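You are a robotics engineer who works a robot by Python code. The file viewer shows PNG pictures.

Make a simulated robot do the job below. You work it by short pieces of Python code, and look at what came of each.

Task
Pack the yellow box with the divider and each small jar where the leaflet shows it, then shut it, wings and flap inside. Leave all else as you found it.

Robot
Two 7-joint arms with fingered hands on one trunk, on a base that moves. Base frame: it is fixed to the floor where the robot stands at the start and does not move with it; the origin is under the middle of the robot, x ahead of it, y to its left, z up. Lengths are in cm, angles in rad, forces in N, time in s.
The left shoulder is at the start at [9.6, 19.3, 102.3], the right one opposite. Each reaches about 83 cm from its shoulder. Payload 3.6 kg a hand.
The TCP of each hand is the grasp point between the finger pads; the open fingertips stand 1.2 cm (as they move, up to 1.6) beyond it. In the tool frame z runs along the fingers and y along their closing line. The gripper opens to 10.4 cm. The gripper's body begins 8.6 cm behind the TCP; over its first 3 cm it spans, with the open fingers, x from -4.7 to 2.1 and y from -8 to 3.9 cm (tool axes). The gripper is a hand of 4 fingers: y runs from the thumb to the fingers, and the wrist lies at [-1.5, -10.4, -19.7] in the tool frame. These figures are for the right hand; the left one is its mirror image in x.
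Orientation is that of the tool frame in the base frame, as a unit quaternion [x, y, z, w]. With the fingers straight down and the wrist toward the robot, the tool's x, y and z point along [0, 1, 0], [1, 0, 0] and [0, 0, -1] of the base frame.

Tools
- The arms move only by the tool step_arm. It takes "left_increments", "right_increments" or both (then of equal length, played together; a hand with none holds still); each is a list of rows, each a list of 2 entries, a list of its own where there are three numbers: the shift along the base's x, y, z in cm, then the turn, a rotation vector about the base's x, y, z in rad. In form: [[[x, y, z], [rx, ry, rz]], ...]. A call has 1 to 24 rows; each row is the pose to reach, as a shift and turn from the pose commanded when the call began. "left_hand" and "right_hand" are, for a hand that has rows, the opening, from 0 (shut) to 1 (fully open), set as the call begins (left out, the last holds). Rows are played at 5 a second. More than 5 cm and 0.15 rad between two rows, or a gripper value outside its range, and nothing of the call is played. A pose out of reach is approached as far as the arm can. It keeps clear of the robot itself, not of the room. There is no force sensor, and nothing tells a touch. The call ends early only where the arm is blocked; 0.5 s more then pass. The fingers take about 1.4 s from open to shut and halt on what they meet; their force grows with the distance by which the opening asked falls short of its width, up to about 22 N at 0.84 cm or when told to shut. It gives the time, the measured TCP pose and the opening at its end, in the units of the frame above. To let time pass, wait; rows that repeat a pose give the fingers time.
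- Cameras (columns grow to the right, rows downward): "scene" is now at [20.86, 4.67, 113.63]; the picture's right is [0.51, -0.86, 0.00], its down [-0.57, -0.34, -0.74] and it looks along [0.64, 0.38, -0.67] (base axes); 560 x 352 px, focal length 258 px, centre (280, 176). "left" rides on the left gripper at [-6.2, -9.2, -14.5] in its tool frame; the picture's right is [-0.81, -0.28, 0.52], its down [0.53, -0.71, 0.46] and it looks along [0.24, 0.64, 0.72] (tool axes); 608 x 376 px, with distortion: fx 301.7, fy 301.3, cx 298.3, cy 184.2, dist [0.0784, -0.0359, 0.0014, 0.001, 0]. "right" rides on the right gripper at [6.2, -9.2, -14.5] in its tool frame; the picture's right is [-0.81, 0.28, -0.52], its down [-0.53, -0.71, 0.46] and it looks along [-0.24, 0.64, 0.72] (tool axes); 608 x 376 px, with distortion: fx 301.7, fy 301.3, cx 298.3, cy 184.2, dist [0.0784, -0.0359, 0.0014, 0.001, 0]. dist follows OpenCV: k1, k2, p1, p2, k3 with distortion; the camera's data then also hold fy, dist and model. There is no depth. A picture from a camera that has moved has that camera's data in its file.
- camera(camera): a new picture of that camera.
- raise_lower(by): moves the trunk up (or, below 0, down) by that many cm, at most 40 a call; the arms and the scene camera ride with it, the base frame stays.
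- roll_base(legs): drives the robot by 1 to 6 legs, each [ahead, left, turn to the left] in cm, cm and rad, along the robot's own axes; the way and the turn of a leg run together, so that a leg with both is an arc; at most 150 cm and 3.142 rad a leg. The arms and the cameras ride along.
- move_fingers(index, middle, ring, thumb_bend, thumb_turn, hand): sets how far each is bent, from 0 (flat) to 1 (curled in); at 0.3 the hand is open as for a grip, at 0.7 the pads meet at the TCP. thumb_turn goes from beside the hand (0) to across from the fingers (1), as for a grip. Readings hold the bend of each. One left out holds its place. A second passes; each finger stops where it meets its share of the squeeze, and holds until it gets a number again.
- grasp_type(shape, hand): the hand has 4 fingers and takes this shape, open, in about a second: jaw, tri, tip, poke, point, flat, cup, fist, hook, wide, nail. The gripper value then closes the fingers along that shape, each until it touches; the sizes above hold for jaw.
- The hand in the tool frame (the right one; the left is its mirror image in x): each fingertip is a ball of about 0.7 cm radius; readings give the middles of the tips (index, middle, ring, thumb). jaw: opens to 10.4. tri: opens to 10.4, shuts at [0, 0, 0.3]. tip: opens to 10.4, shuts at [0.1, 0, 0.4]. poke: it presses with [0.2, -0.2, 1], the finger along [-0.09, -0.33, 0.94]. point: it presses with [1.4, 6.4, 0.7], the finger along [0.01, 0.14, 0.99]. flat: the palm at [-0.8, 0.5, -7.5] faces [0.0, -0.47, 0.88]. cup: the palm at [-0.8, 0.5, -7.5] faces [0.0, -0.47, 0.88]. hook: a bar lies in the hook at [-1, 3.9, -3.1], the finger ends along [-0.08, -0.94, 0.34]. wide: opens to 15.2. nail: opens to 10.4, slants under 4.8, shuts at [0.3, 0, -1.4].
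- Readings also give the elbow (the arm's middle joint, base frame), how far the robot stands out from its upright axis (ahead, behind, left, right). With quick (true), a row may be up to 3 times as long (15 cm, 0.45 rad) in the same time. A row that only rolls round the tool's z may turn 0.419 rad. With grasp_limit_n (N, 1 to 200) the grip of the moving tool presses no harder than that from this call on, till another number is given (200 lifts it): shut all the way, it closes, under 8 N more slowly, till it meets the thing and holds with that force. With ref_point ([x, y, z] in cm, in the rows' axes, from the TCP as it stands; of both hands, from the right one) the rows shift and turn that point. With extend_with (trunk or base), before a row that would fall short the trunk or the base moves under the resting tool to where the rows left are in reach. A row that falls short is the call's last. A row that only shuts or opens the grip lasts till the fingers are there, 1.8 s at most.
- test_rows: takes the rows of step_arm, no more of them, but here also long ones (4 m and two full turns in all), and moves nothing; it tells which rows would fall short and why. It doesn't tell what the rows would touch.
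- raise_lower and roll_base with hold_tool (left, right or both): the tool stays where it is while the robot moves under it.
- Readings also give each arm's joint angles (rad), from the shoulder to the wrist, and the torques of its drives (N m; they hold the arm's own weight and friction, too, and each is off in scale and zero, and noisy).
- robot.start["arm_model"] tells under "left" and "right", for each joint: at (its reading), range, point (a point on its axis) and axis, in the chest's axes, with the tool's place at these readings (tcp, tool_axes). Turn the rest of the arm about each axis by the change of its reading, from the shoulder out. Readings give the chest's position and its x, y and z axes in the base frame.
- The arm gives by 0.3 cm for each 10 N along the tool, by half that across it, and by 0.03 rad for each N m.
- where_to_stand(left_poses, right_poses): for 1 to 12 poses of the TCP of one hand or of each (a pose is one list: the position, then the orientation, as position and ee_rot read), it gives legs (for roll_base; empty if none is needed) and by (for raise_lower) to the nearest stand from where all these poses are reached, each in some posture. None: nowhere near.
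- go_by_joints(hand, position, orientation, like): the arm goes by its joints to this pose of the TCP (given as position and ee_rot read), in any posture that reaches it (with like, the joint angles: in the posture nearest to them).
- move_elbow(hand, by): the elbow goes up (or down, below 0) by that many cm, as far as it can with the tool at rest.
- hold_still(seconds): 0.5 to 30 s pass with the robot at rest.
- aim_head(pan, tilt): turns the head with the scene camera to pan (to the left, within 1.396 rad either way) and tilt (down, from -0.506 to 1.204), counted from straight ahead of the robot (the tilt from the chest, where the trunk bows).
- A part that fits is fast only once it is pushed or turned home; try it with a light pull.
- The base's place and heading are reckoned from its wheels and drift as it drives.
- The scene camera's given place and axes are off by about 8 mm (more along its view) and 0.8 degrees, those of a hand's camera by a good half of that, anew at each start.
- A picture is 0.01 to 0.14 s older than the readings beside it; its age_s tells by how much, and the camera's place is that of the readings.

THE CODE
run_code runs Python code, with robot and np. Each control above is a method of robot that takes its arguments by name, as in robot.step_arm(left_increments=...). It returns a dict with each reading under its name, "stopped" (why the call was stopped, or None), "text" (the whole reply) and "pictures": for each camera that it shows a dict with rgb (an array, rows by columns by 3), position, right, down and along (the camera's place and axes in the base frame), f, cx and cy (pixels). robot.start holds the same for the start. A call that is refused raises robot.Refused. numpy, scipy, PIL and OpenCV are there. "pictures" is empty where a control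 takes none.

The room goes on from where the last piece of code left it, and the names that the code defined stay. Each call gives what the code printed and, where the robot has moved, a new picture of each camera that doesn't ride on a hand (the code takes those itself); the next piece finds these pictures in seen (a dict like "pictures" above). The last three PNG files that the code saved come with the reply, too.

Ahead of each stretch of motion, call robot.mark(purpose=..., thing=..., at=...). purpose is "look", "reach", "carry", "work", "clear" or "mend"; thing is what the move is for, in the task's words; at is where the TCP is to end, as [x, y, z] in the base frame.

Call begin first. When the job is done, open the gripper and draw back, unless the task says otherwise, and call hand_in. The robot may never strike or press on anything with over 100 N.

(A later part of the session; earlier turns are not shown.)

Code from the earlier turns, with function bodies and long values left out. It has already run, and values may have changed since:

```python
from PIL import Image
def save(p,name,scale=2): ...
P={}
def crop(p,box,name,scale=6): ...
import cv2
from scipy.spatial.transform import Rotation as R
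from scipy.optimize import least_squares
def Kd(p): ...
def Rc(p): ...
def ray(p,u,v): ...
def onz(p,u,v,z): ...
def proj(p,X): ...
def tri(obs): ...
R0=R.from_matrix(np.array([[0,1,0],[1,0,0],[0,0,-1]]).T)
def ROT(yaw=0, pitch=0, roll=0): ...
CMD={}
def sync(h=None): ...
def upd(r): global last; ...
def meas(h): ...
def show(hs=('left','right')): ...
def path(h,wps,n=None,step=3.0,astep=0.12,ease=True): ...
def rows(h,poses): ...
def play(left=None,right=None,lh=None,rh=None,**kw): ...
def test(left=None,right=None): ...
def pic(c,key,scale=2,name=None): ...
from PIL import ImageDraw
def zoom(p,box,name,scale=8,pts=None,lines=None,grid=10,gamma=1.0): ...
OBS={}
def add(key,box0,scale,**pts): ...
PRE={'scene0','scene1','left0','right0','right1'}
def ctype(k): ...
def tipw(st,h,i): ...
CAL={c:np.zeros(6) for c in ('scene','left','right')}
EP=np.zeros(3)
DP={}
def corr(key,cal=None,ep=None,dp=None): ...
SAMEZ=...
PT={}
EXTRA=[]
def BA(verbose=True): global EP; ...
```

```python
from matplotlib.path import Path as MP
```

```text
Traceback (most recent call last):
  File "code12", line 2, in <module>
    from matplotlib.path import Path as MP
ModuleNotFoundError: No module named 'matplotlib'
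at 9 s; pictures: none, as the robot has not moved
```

```python
def ortho(key,z,xr=(40,105),yr=(-20,90),s=6):
    q=corr(key); xs=np.arange(xr[1],xr[0],-1/s); ys=np.arange(yr[1],yr[0],-1/s)
    X,Y=np.meshgrid(xs,ys,indexing='ij'); W=np.stack([X,Y,np.full_like(X,z)],-1).reshape(-1,3)
    Xc=(W-q['position'])@Rc(q).T; ok=(Xc[:,2]>1)&(np.hypot(Xc[:,0],Xc[:,1])<1.45*Xc[:,2])
    x=Xc[:,0]/Xc[:,2];y=Xc[:,1]/Xc[:,2];K,d=Kd(q);r2=x*x+y*y;f=1+d[0]*r2+d[1]*r2*r2
    u=K[0,0]*(x*f+2*d[2]*x*y+d[3]*(r2+2*x*x))+K[0,2];v=K[1,1]*(y*f+d[2]*(r2+2*y*y)+2*d[3]*x*y)+K[1,2];u[~ok]=-99
    im=cv2.remap(q['rgb'],(u-.5).reshape(X.shape).astype('f4'),(v-.5).reshape(X.shape).astype('f4'),cv2.INTER_CUBIC)
    im=Image.fromarray(im);d=ImageDraw.Draw(im); g=10 if s<15 else 2
    for a in range(int(np.ceil(xr[0]/g)*g),int(xr[1])+1,g):
        d.text((0,(xr[1]-a)*s),str(a),fill=(0,255,255))
        for b in range(int(np.ceil(yr[0]/g)*g),int(yr[1])+1,g):
            x,y=(yr[1]-b)*s,(xr[1]-a)*s; d.line([x-2,y,x+2,y],fill=(0,255,255)); d.line([x,y-2,x,y+2],fill=(0,255,255)); d.text((x,0),str(b),fill=(0,255,255))
    return im
def tile(ims,name,cols=2):
    w=max(i.width for i in ims);h=max(i.height for i in ims);rows_=-(-len(ims)//cols);T=Image.new('RGB',(w*cols,h*rows_))
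    for k,i in enumerate(ims): T.paste(i,((k%cols)*w,(k//cols)*h))
    T.save(name)
tile([ortho(k,78.7) for k in ('scene1','scene2','left0','right0','right2','left2')],'a.png')
```

```text
at 9 s; pictures: a.png
```

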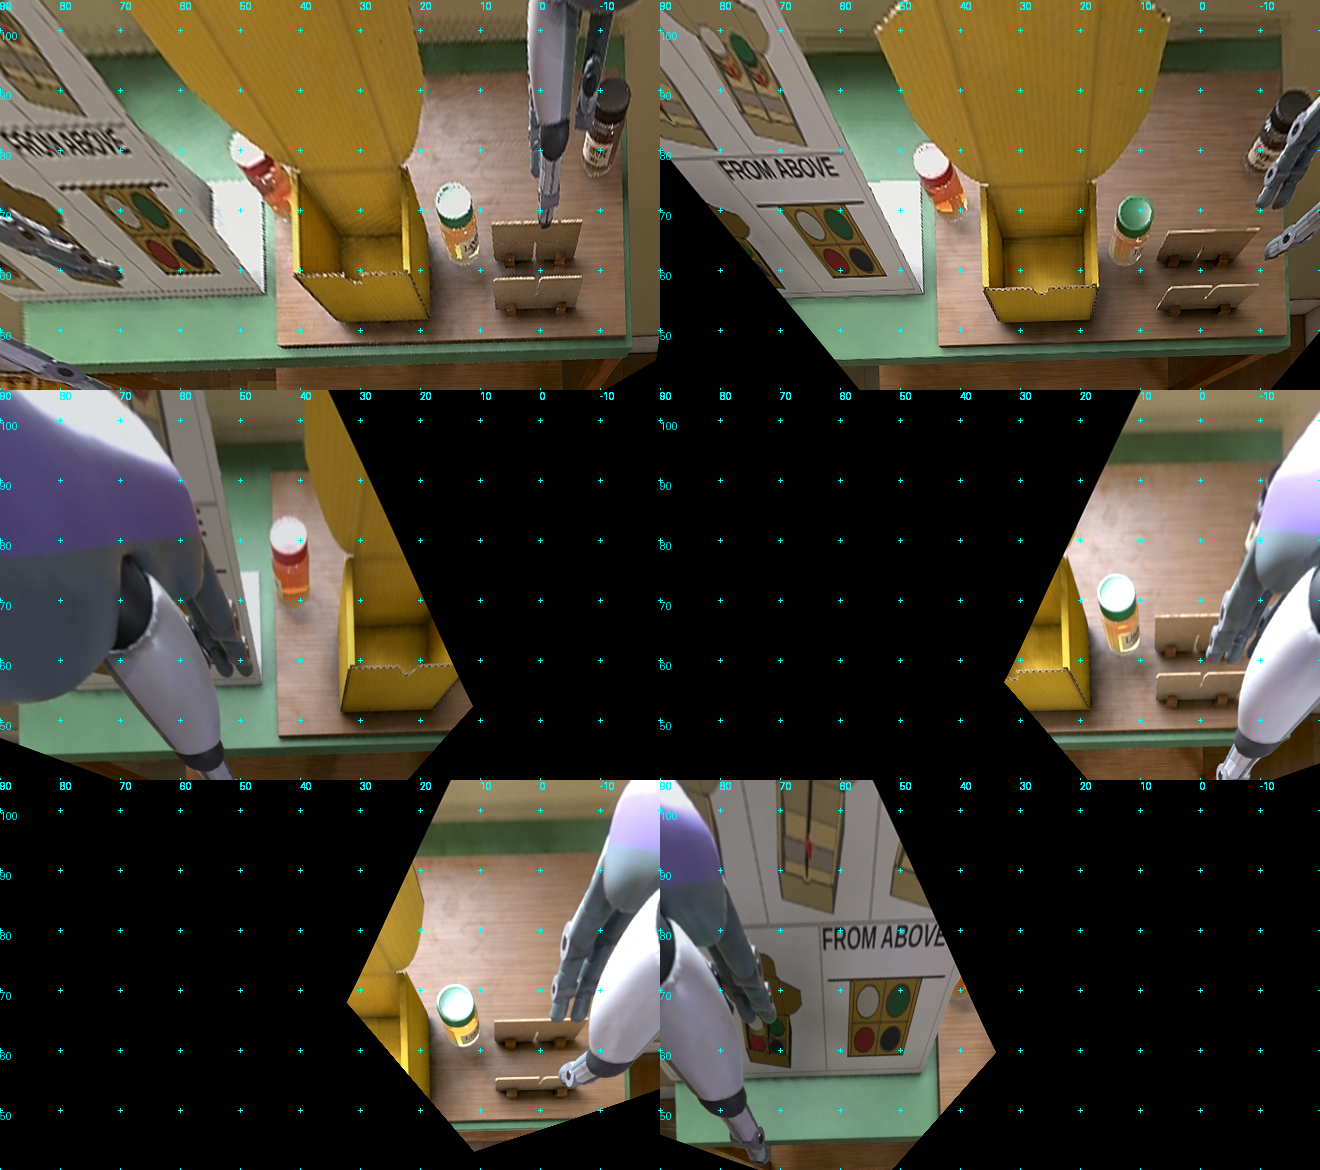

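```python
robot.mark(purpose='reach',thing='divider strip with the slot up',at=[53.47,2.9,82.4])
ps=path('right',[([53.45,2.8,87],ROT(1.7)),([53.47,2.9,82.4],ROT(1.7))],step=2.2)
test(right=ps)
play(right=ps,rh=0.25); show(['right'])
pic('right','right3'); pic('scene','scene3',3)
zoom(P['scene3'],(340,150,520,280),'a.png',7)
```

```text
every row is in reach
right fingertips at the last pose, as now bent (base frame): [[55.9, 3.9, 82.0], [56.0, 2.1, 82.0], [52.8, 0.4, 87.9], [50.8, 2.9, 82.1]]
t 10.9 stopped None
right [53.41  2.88 82.28] rpy [-0.08  0.08  1.46] cmd [53.47  2.9  82.4 ] gap 2.43 tri elbow [29.71, -24.67, 101.24] 
   q [2.094, 1.229, -1.461, 2.426, -2.197, 1.358, -1.918] tips [[0.94, 1.91, 0.38], [-0.88, 1.96, 0.44], [-2.43, -0.7, -5.6], [0.06, -2.09, 0.27]]
at 11 s; pictures: scene, right3.png, scene3.png, a.png
```

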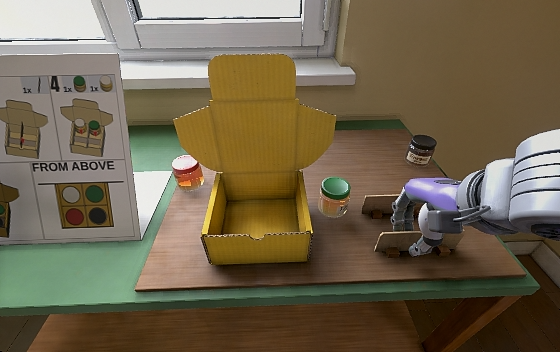

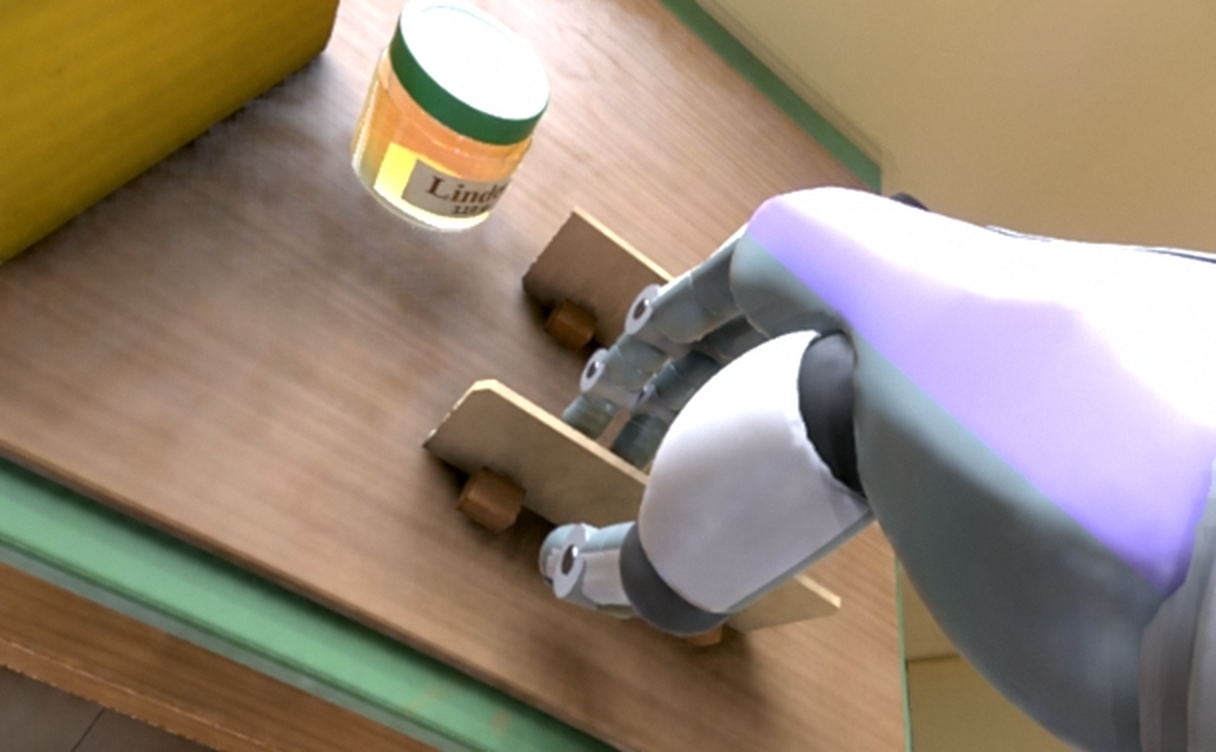

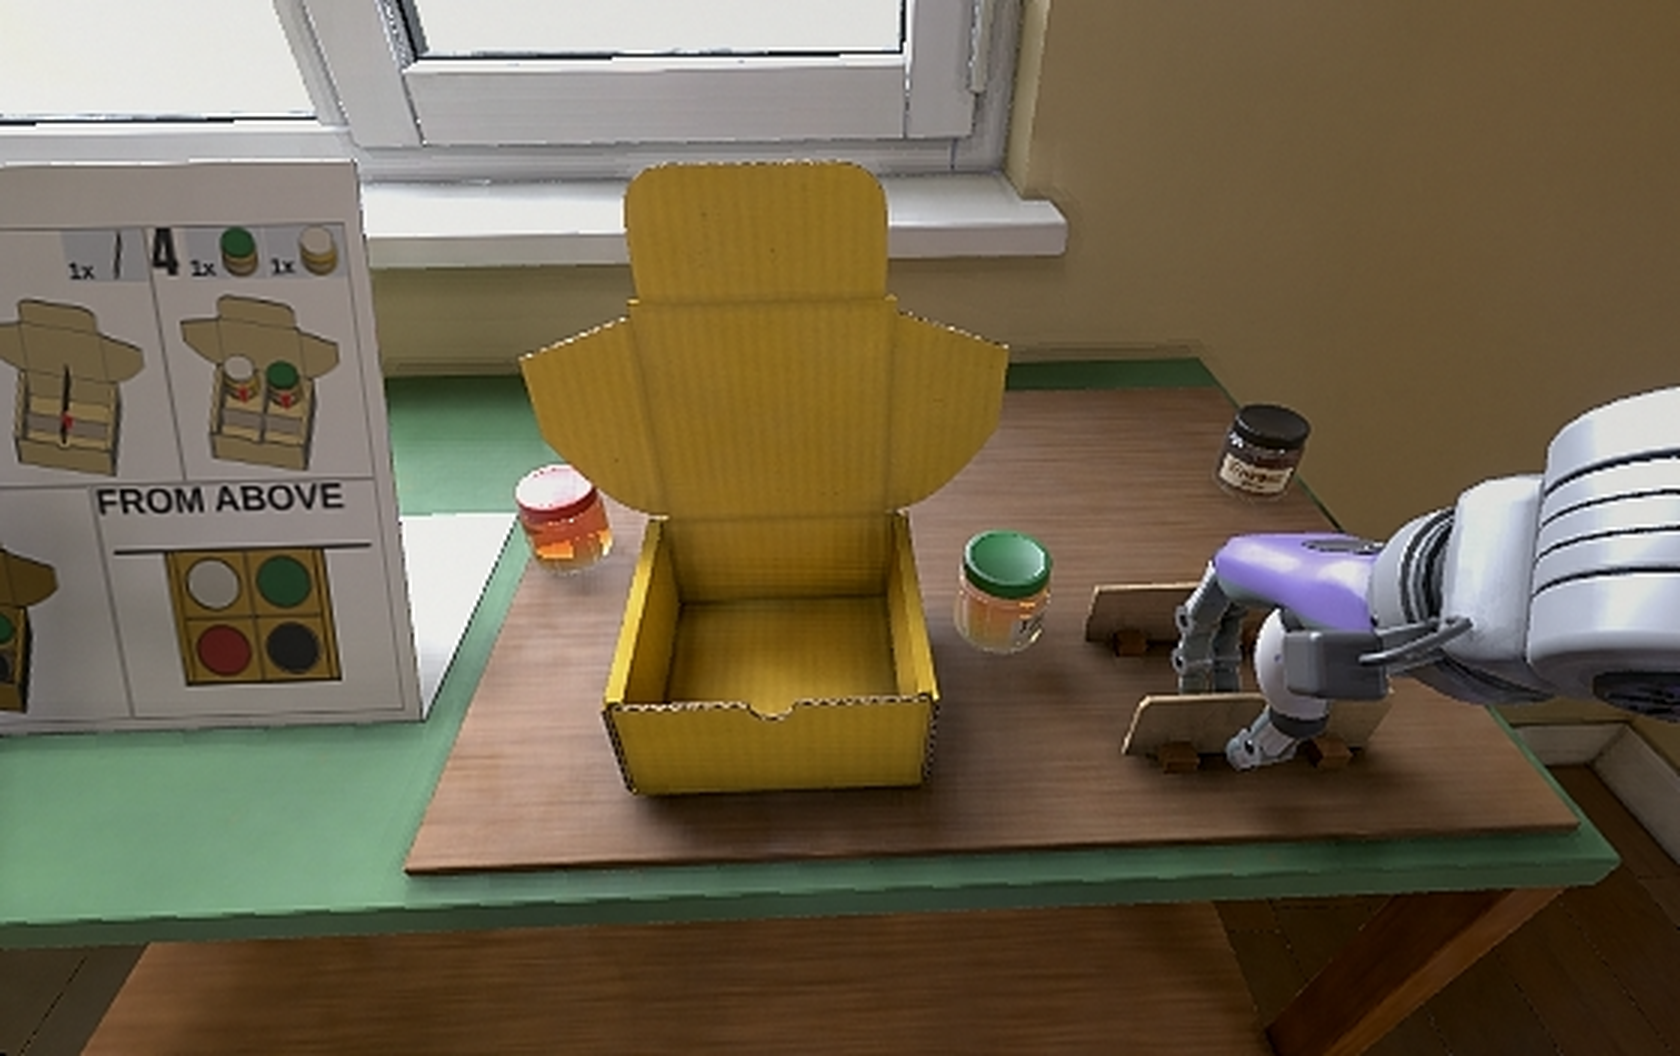

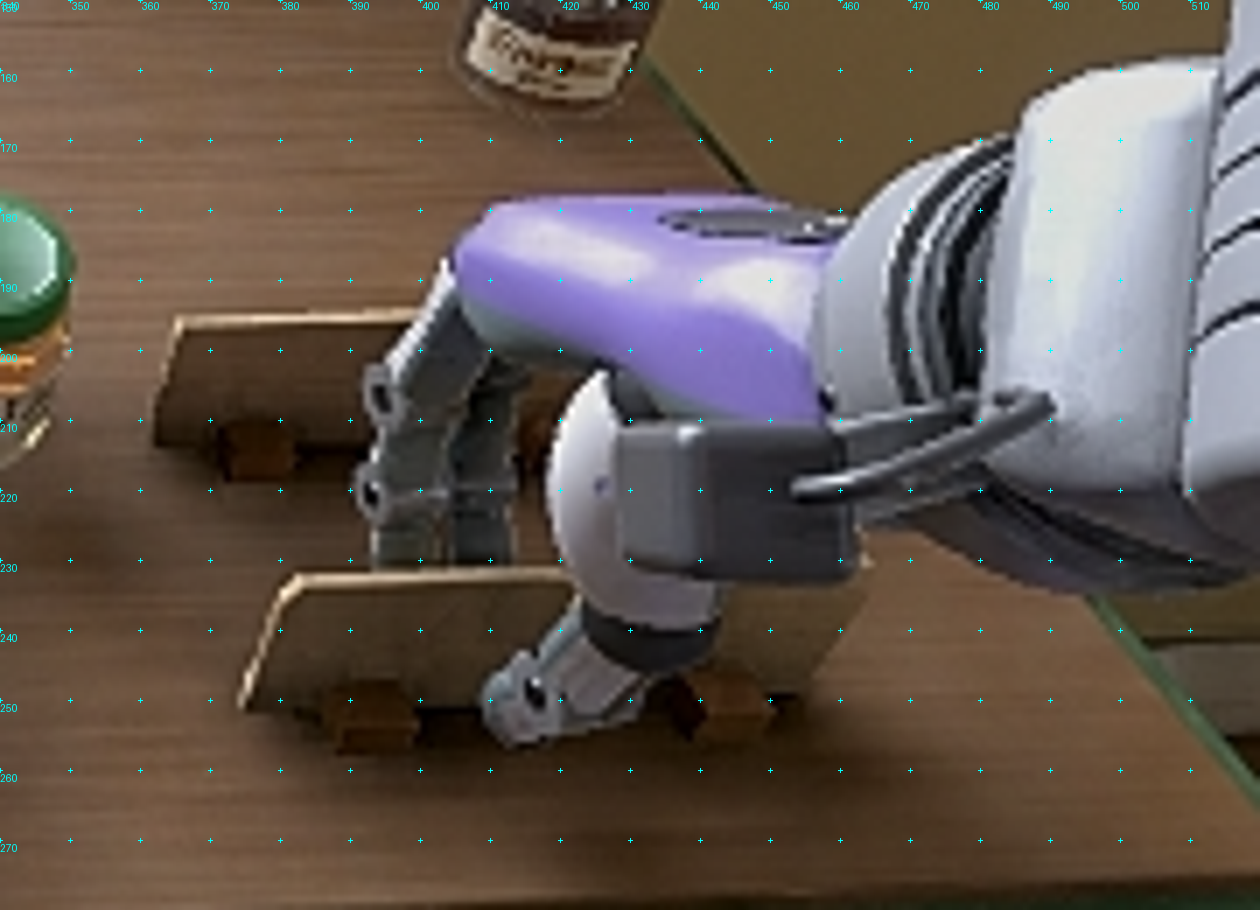

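```python
q=corr('right3')
zoom(P['right3'],(195,90,435,330),'a.png',5,pts=proj(q,[PT[n] for n in ('s1TL','s1BL','s1TR','s2TL','s2BL')]))
```

```text
at 11 s; pictures: a.png
```

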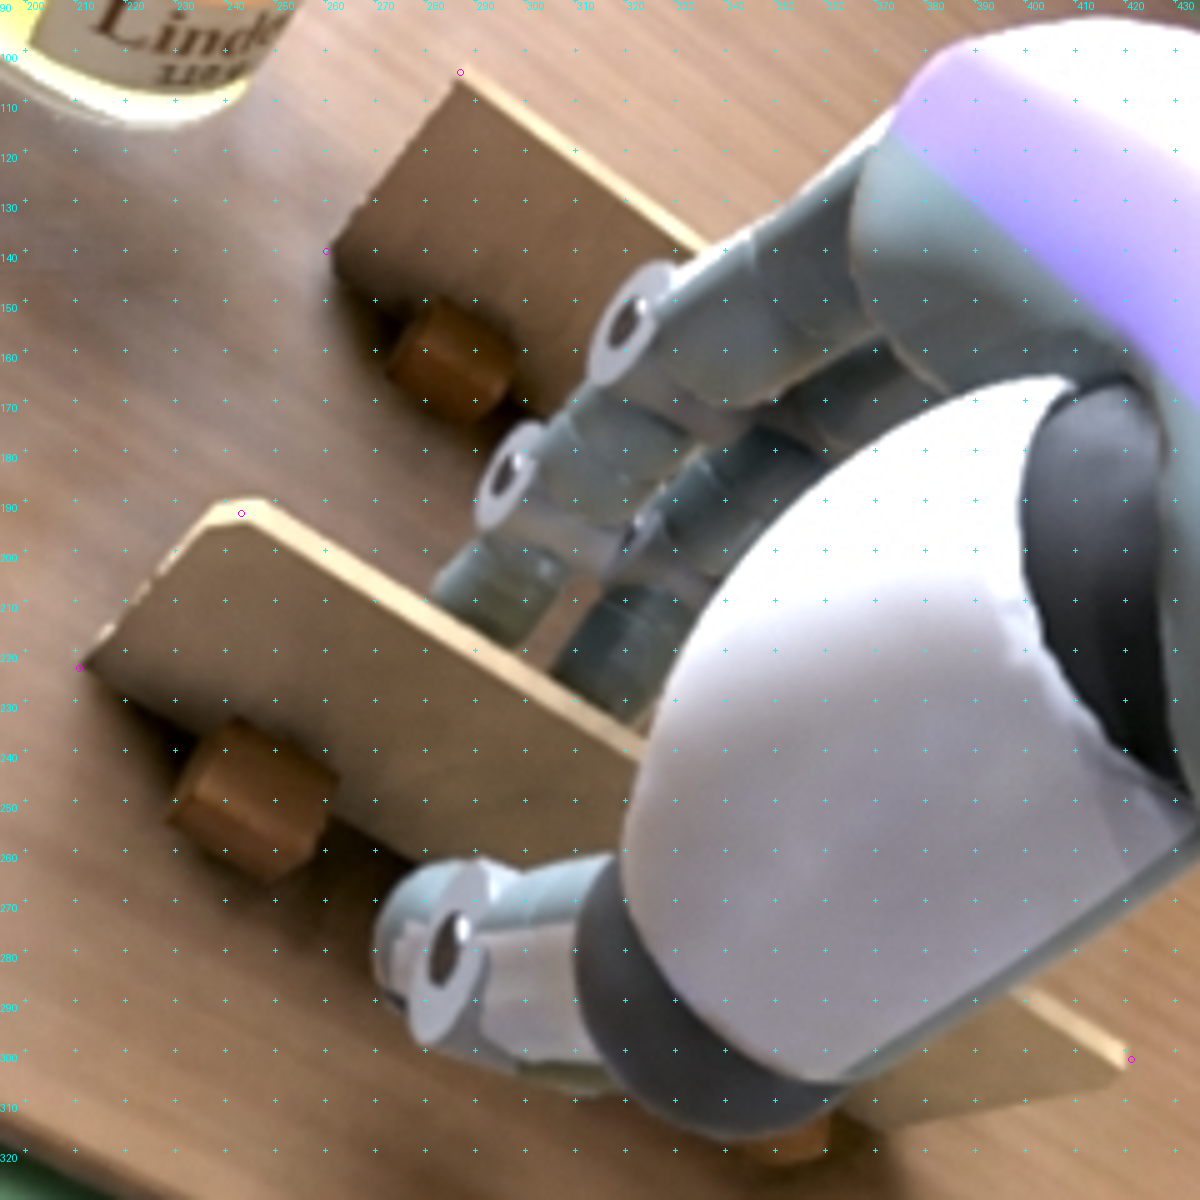

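```python
add('right3',(195,90),5,s1TL=(256,510),s1BL=(82,666),s1TR=(1130,1057),s2TL=(464,72),s2BL=(331,252))
r=play(right=[CMD['right']],rh=0.0,grasp_limit_n=10); show(['right'])
pic('right','right4'); pic('scene','scene4',3)
q=corr('right4')
zoom(P['right4'],(195,90,435,330),'a.png',5,pts=proj(q,[PT[n] for n in ('s1TL','s1BL','s1TR','s2TL','s2BL')]))
zoom(P['scene4'],(340,150,520,280),'b.png',7)
```

```text
t 12.4 stopped None
right [53.37  2.76 82.21] rpy [-0.08 -0.08  1.46] cmd [53.47  2.9  82.4 ] gap 0.0 tri elbow [29.71, -24.67, 101.24] 
   q [2.094, 1.227, -1.461, 2.426, -2.199, 1.358, -1.918] tips [[0.95, 0.64, 0.46], [-0.8, 0.65, 0.43], [-2.54, -0.72, -5.68], [0.0, -0.81, 0.24]]
at 12 s; pictures: scene, scene4.png, a.png, b.png
```

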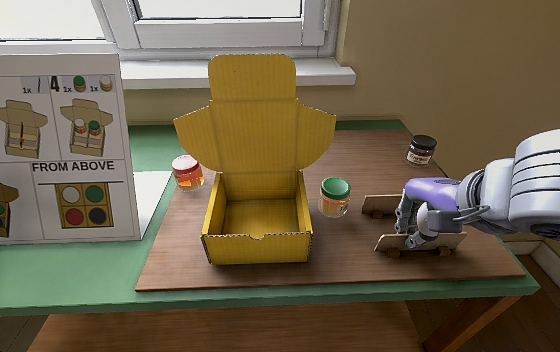

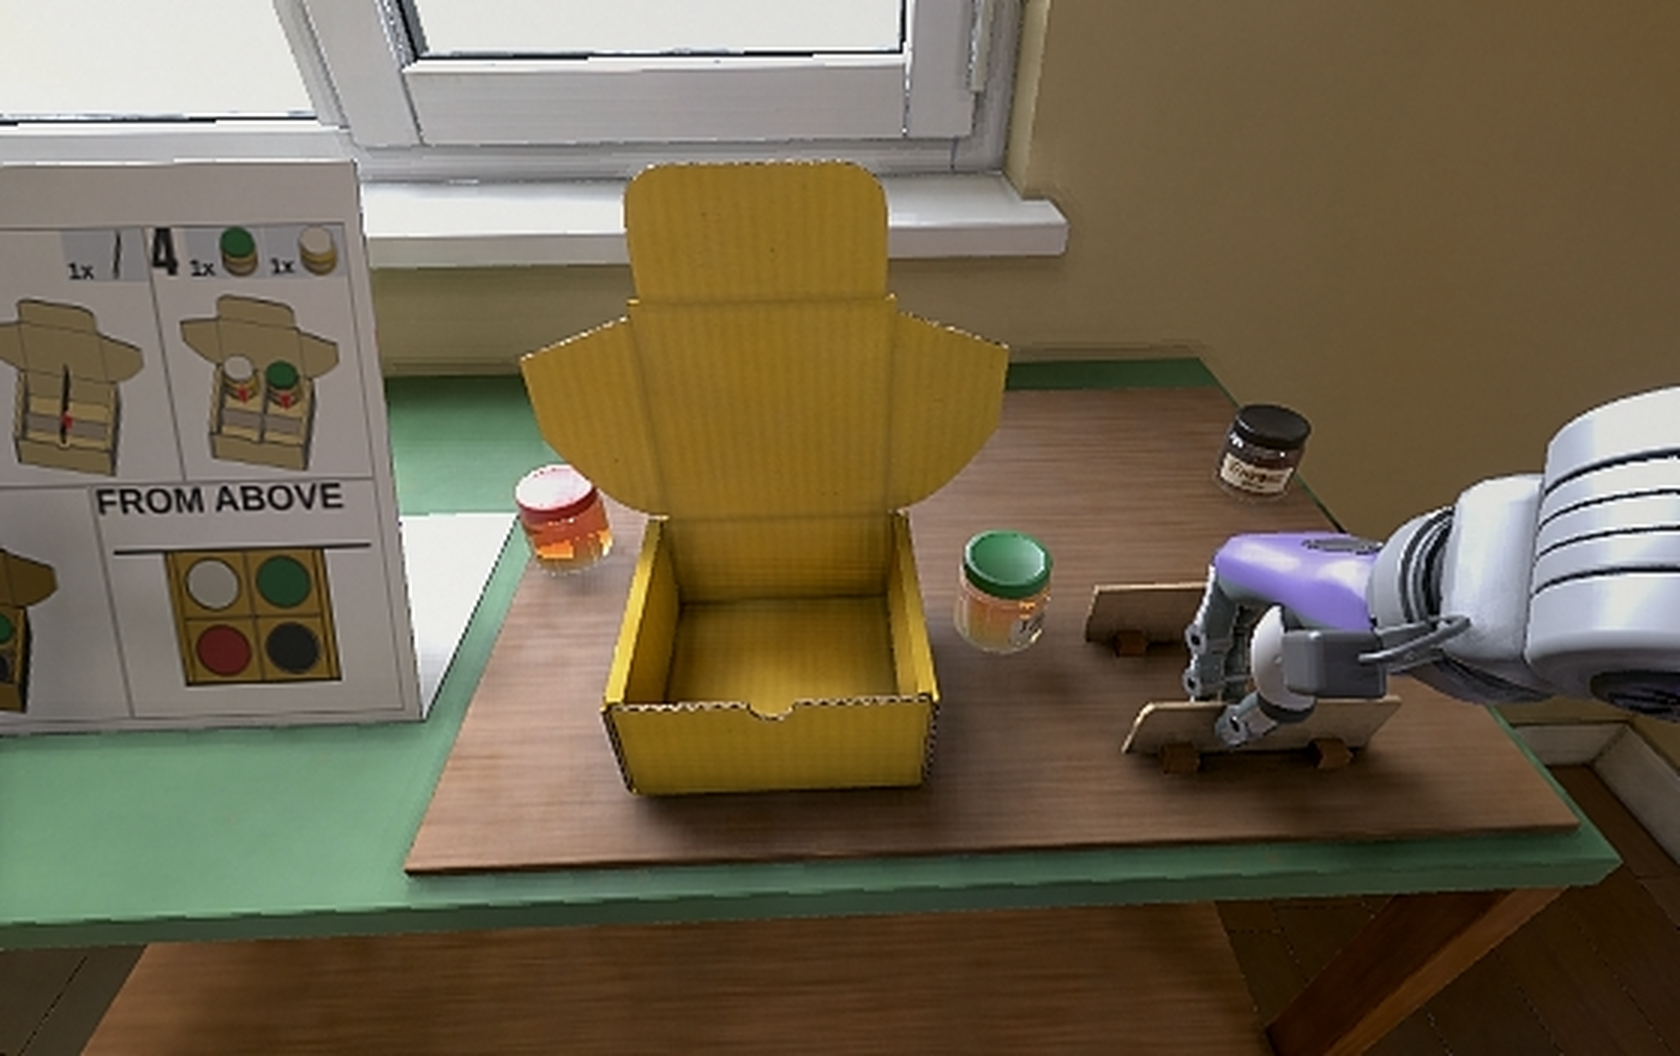

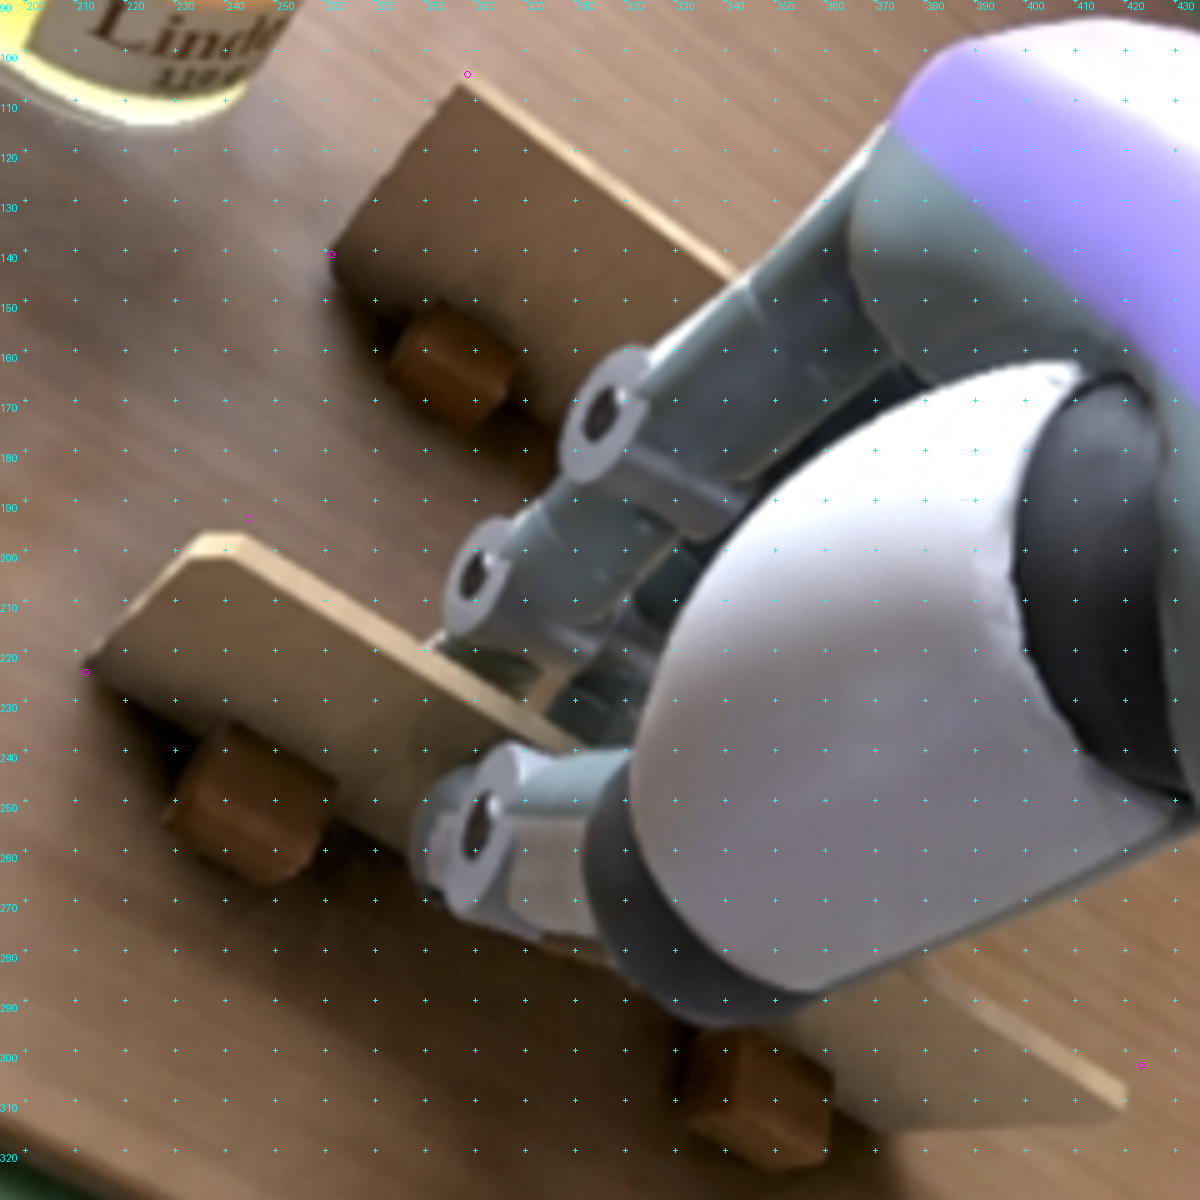

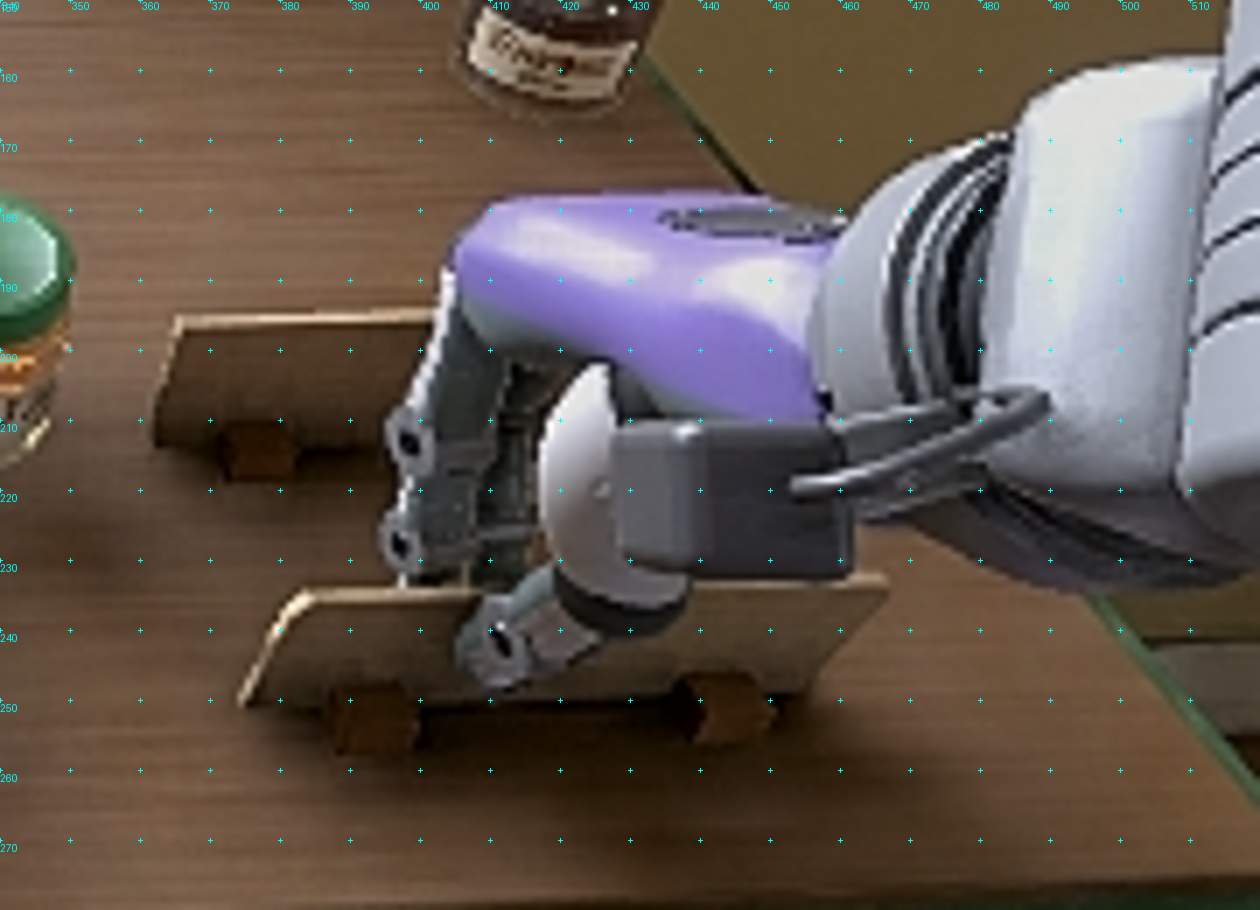

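```python
robot.mark(purpose='carry',thing='divider strip with the slot up',at=[58.4,28.0,82.3])
p0,r0=CMD['right']
play(right=path('right',[(p0+[0,0,2],r0),(p0+[0.3,0.5,7.5],r0)],step=1.6)); show(['right'])
pic('right','right5'); pic('scene','scene5',3)
zoom(P['right5'],(195,90,435,330),'a.png',5)
zoom(P['scene5'],(350,130,530,280),'b.png',7)
```

```text
t 14.0 stopped None
right [53.83  3.45 89.9 ] rpy [-0.08 -0.08  1.46] cmd [53.77  3.4  89.9 ] gap 0.0 tri elbow [31.09, -23.73, 104.09] 
   q [2.274, 1.175, -1.356, 2.377, -1.95, 1.491, -1.974] tips [[0.98, 0.51, 0.5], [-0.89, 0.47, 0.38], [-2.53, -0.43, -6.61], [0.0, -0.81, 0.24]]
at 14 s; pictures: scene, scene5.png, a.png, b.png
```

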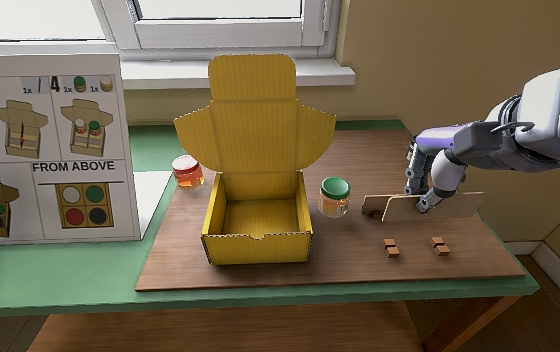

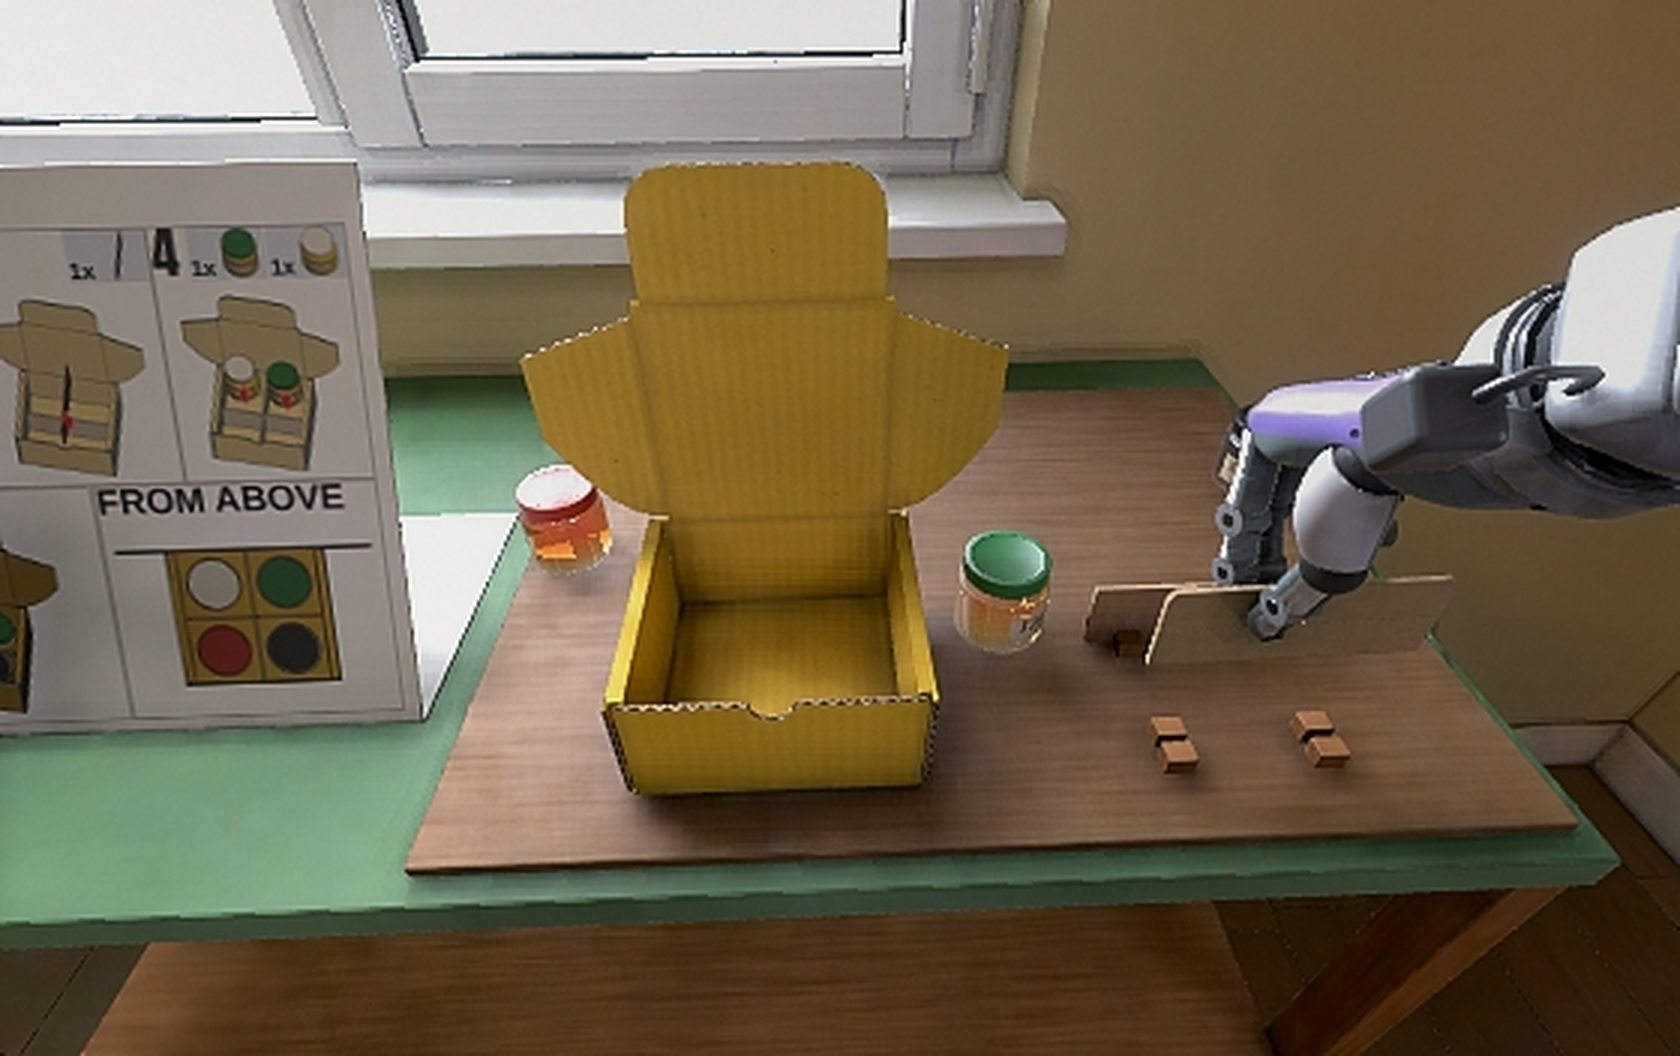

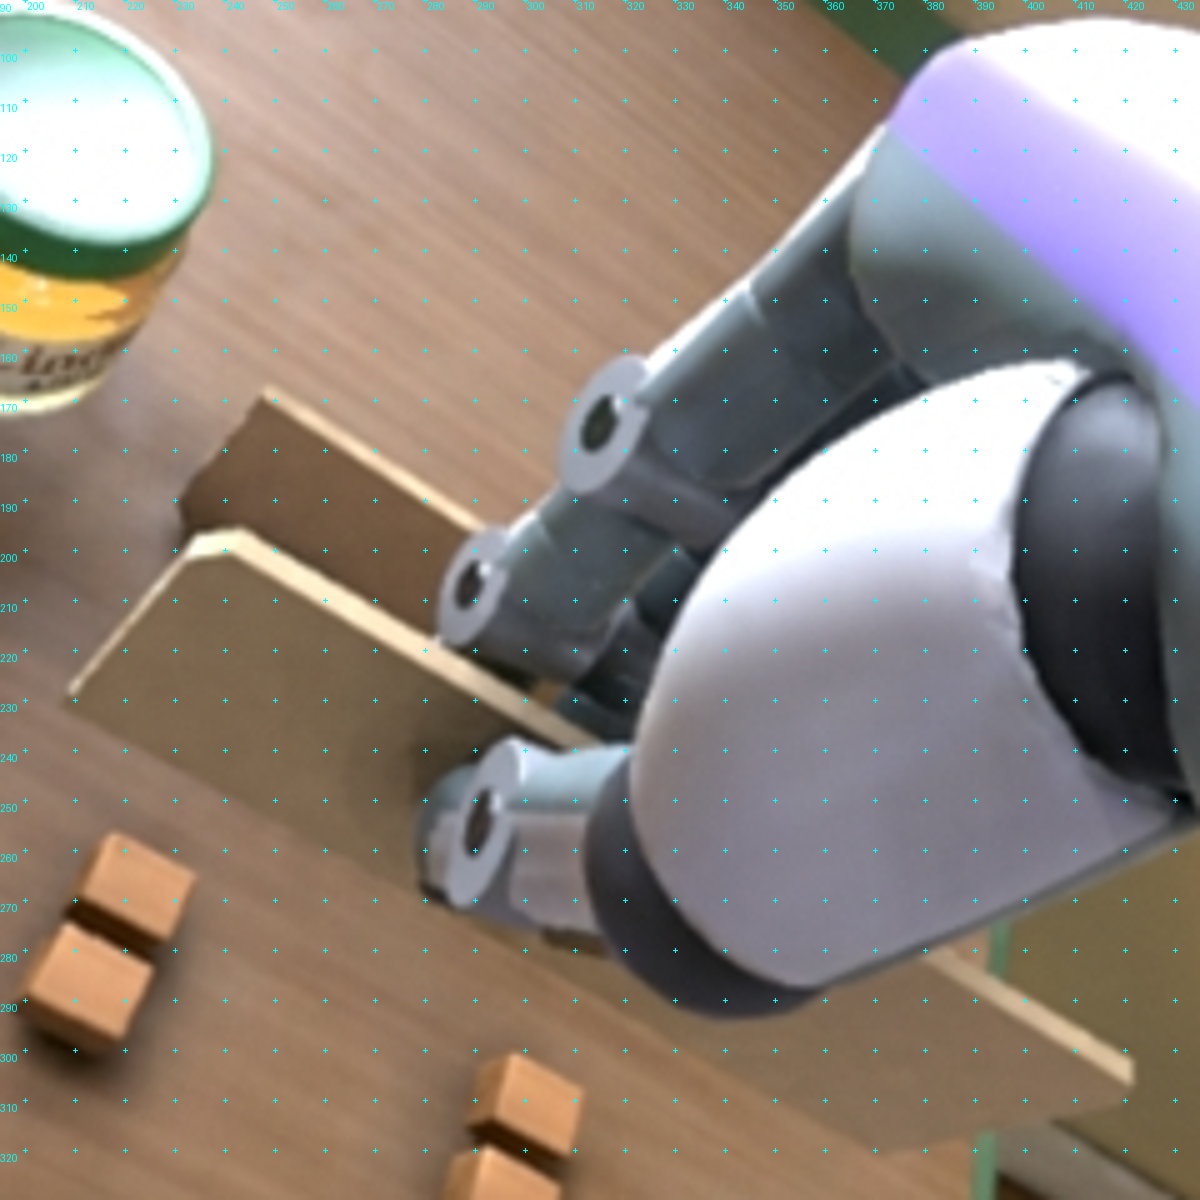

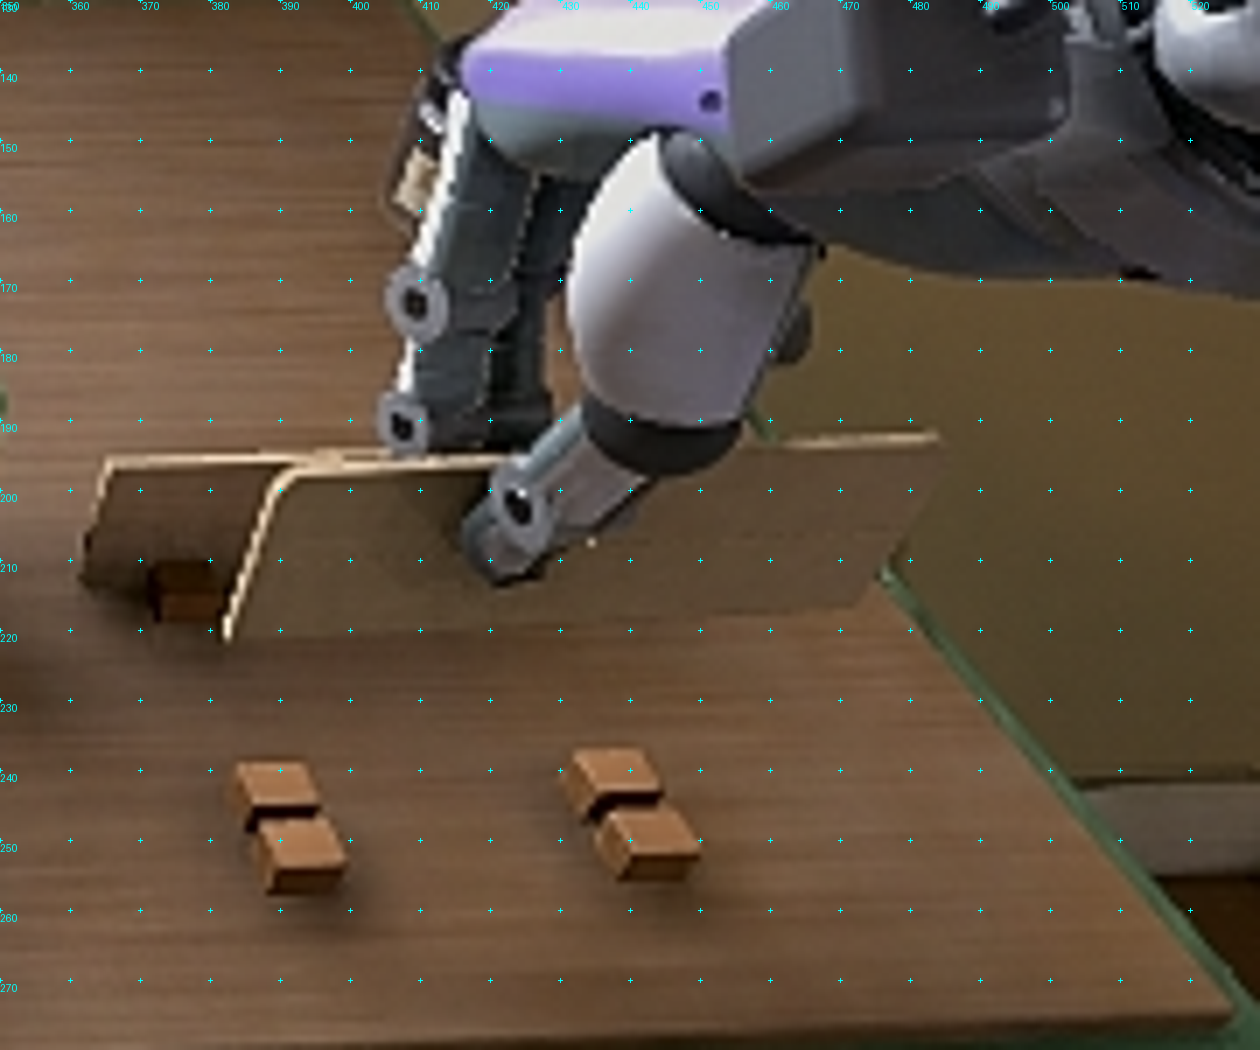

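```python
add('right3',(195,90),5,s1BR=(882,1130))
BA(False)
for n in ('s1TL','s1TR','s1BL','s1BR','s1slot','s2TL','s2TR','s2BL','s2BR','wLfi','wRfi','floorBL','floorBR','hingeL','hingeR','boardFL','green'): print(n,PT[n])
def fitrigid(model,obs,c0,t0):
    # model: name->xyz ; obs: list (key,name,u,v); returns rotation (about c0) and shift
    Q={k:corr(k) for k in {o[0] for o in obs}}
    def f(x): return np.concatenate([proj(Q[k],R.from_rotvec(x[3:]).apply(model[n]-c0)+c0+x[:3])[0]-(u,v) for k,n,u,v in obs])
    s=least_squares(f,np.r_[t0,0,0,0]); sd=0.5*np.sqrt(np.diag(np.linalg.inv(s.jac.T@s.jac)))
    print('centre',c0+s.x[:3],'rot deg',np.degrees(s.x[3:]),'sd',sd[:3],np.degrees(sd[3:]),'res',s.fun.round(1)); return c0+s.x[:3],R.from_rotvec(s.x[3:])
def ob(key,box0,scale,**pts): return [(key,n,box0[0]+X/scale,box0[1]+Y/scale) for n,(X,Y) in pts.items()]
M1={n:PT[n].copy() for n in ('s1TL','s1TR','s1BL','s1BR')}; C1=np.mean(list(M1.values()),0); print(C1)
o=ob('right5',(195,90),5,s1TL=(240,541),s1BL=(68,700),s1TR=(1133,1072),s1BR=(885,1153))+ob('scene5',(350,130),7,s1TL=(298,470),s1BL=(226,641),s1TR=(938,438),s1BR=(857,606))
c,rr=fitrigid(M1,o,C1,[0,0.5,7.5])
```

```text
rms 0.4890356458237478 EP [-0.1   0.08 -0.17]
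scene [ 0.29 -0.35 -0.66  0.69  0.27  0.32] +- [0.22 0.16 0.25 0.19 0.24 0.19]
left [ 0.13  0.24 -0.57  0.21 -0.09  0.42] +- [0.22 0.23 0.27 0.27 0.24 0.24]
right [-0.07  0.1   0.51 -0.01  0.38 -0.29] +- [0.1  0.1  0.25 0.2  0.22 0.21]
big {('right0', 's1slot'): [-1.6, -0.3], ('right2', 'Rtip1'): [1.3, 0.6]}
s1TL [53.36  7.18 83.56]
s1TR [53.78 -5.35 83.56]
s1BL [53.27  7.41 79.01]
s1BR [53.64 -5.69 79.  ]
s1slot [53.5   0.82 81.38]
s2TL [61.36  7.63 83.54]
s2TR [61.79 -5.42 83.57]
s2BL [61.57  7.55 79.03]
s2BR [61.75 -5.57 79.02]
wLfi [51.51 32.69 86.13]
wRfi [51.88 18.98 86.16]
floorBL [64.5  32.68 79.56]
floorBR [65.12 19.52 79.56]
hingeL [65.12 32.85 86.06]
hingeR [65.5  19.64 86.09]
boardFL [47.52 43.68 78.63]
green [62.82 12.85 84.65]
[53.51  0.89 81.28]
centre [53.58  1.42 88.77] rot deg [-0.48  1.31  0.77] sd [0.03 0.02 0.05] [0.26 0.38 0.2 ] res [-0.6 -0.6  0.1 -0.2 -0.4 -0.7  0.1 -0.5  0.8  0.5  1.3 -0.1  1.3  0.9  0.6  1. ]
at 14 s; pictures: none, as the robot has not moved
```

```python
def place_pose(h,c,rr,ct,rt=R.identity()):
    # pose of the TCP that brings a held thing from (c,rr) to (ct,rt)
    p,r=CMD[h]; dR=rt*rr.inv(); return np.array(ct)-dR.apply(c-p),dR*r
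pt,rt=place_pose('right',c,rr,[58.3,26.03,89.3]); print(pt,(rt*R0.inv()).as_euler('xyz',degrees=True))
ps=path('right',[([55.5,14,91.3],rt),(pt,rt)],step=2.8)
test(right=ps); play(right=ps); show(['right'])
pic('right','right6'); pic('scene','scene6',3)
```

```text
[58.49 28.   90.45] [ 0.45 -1.32  0.93]
every row is in reach
right fingertips at the last pose, as now bent (base frame): [[58.9, 29.0, 90.0], [59.0, 27.2, 90.1], [57.9, 25.5, 97.0], [57.7, 28.0, 90.1]]
t 16.7 stopped None
right [58.55 28.12 90.44] rpy [ 0.15 -1.3   0.97] cmd [58.49 28.   90.45] gap 0.0 tri elbow [47.05, -2.47, 106.91] 
   q [2.347, 0.297, -1.464, 1.927, -2.07, 1.672, -1.583] tips [[0.98, 0.51, 0.5], [-0.89, 0.47, 0.38], [-2.53, -0.43, -6.61], [0.0, -0.81, 0.24]]
at 17 s; pictures: scene, right6.png, scene6.png
```

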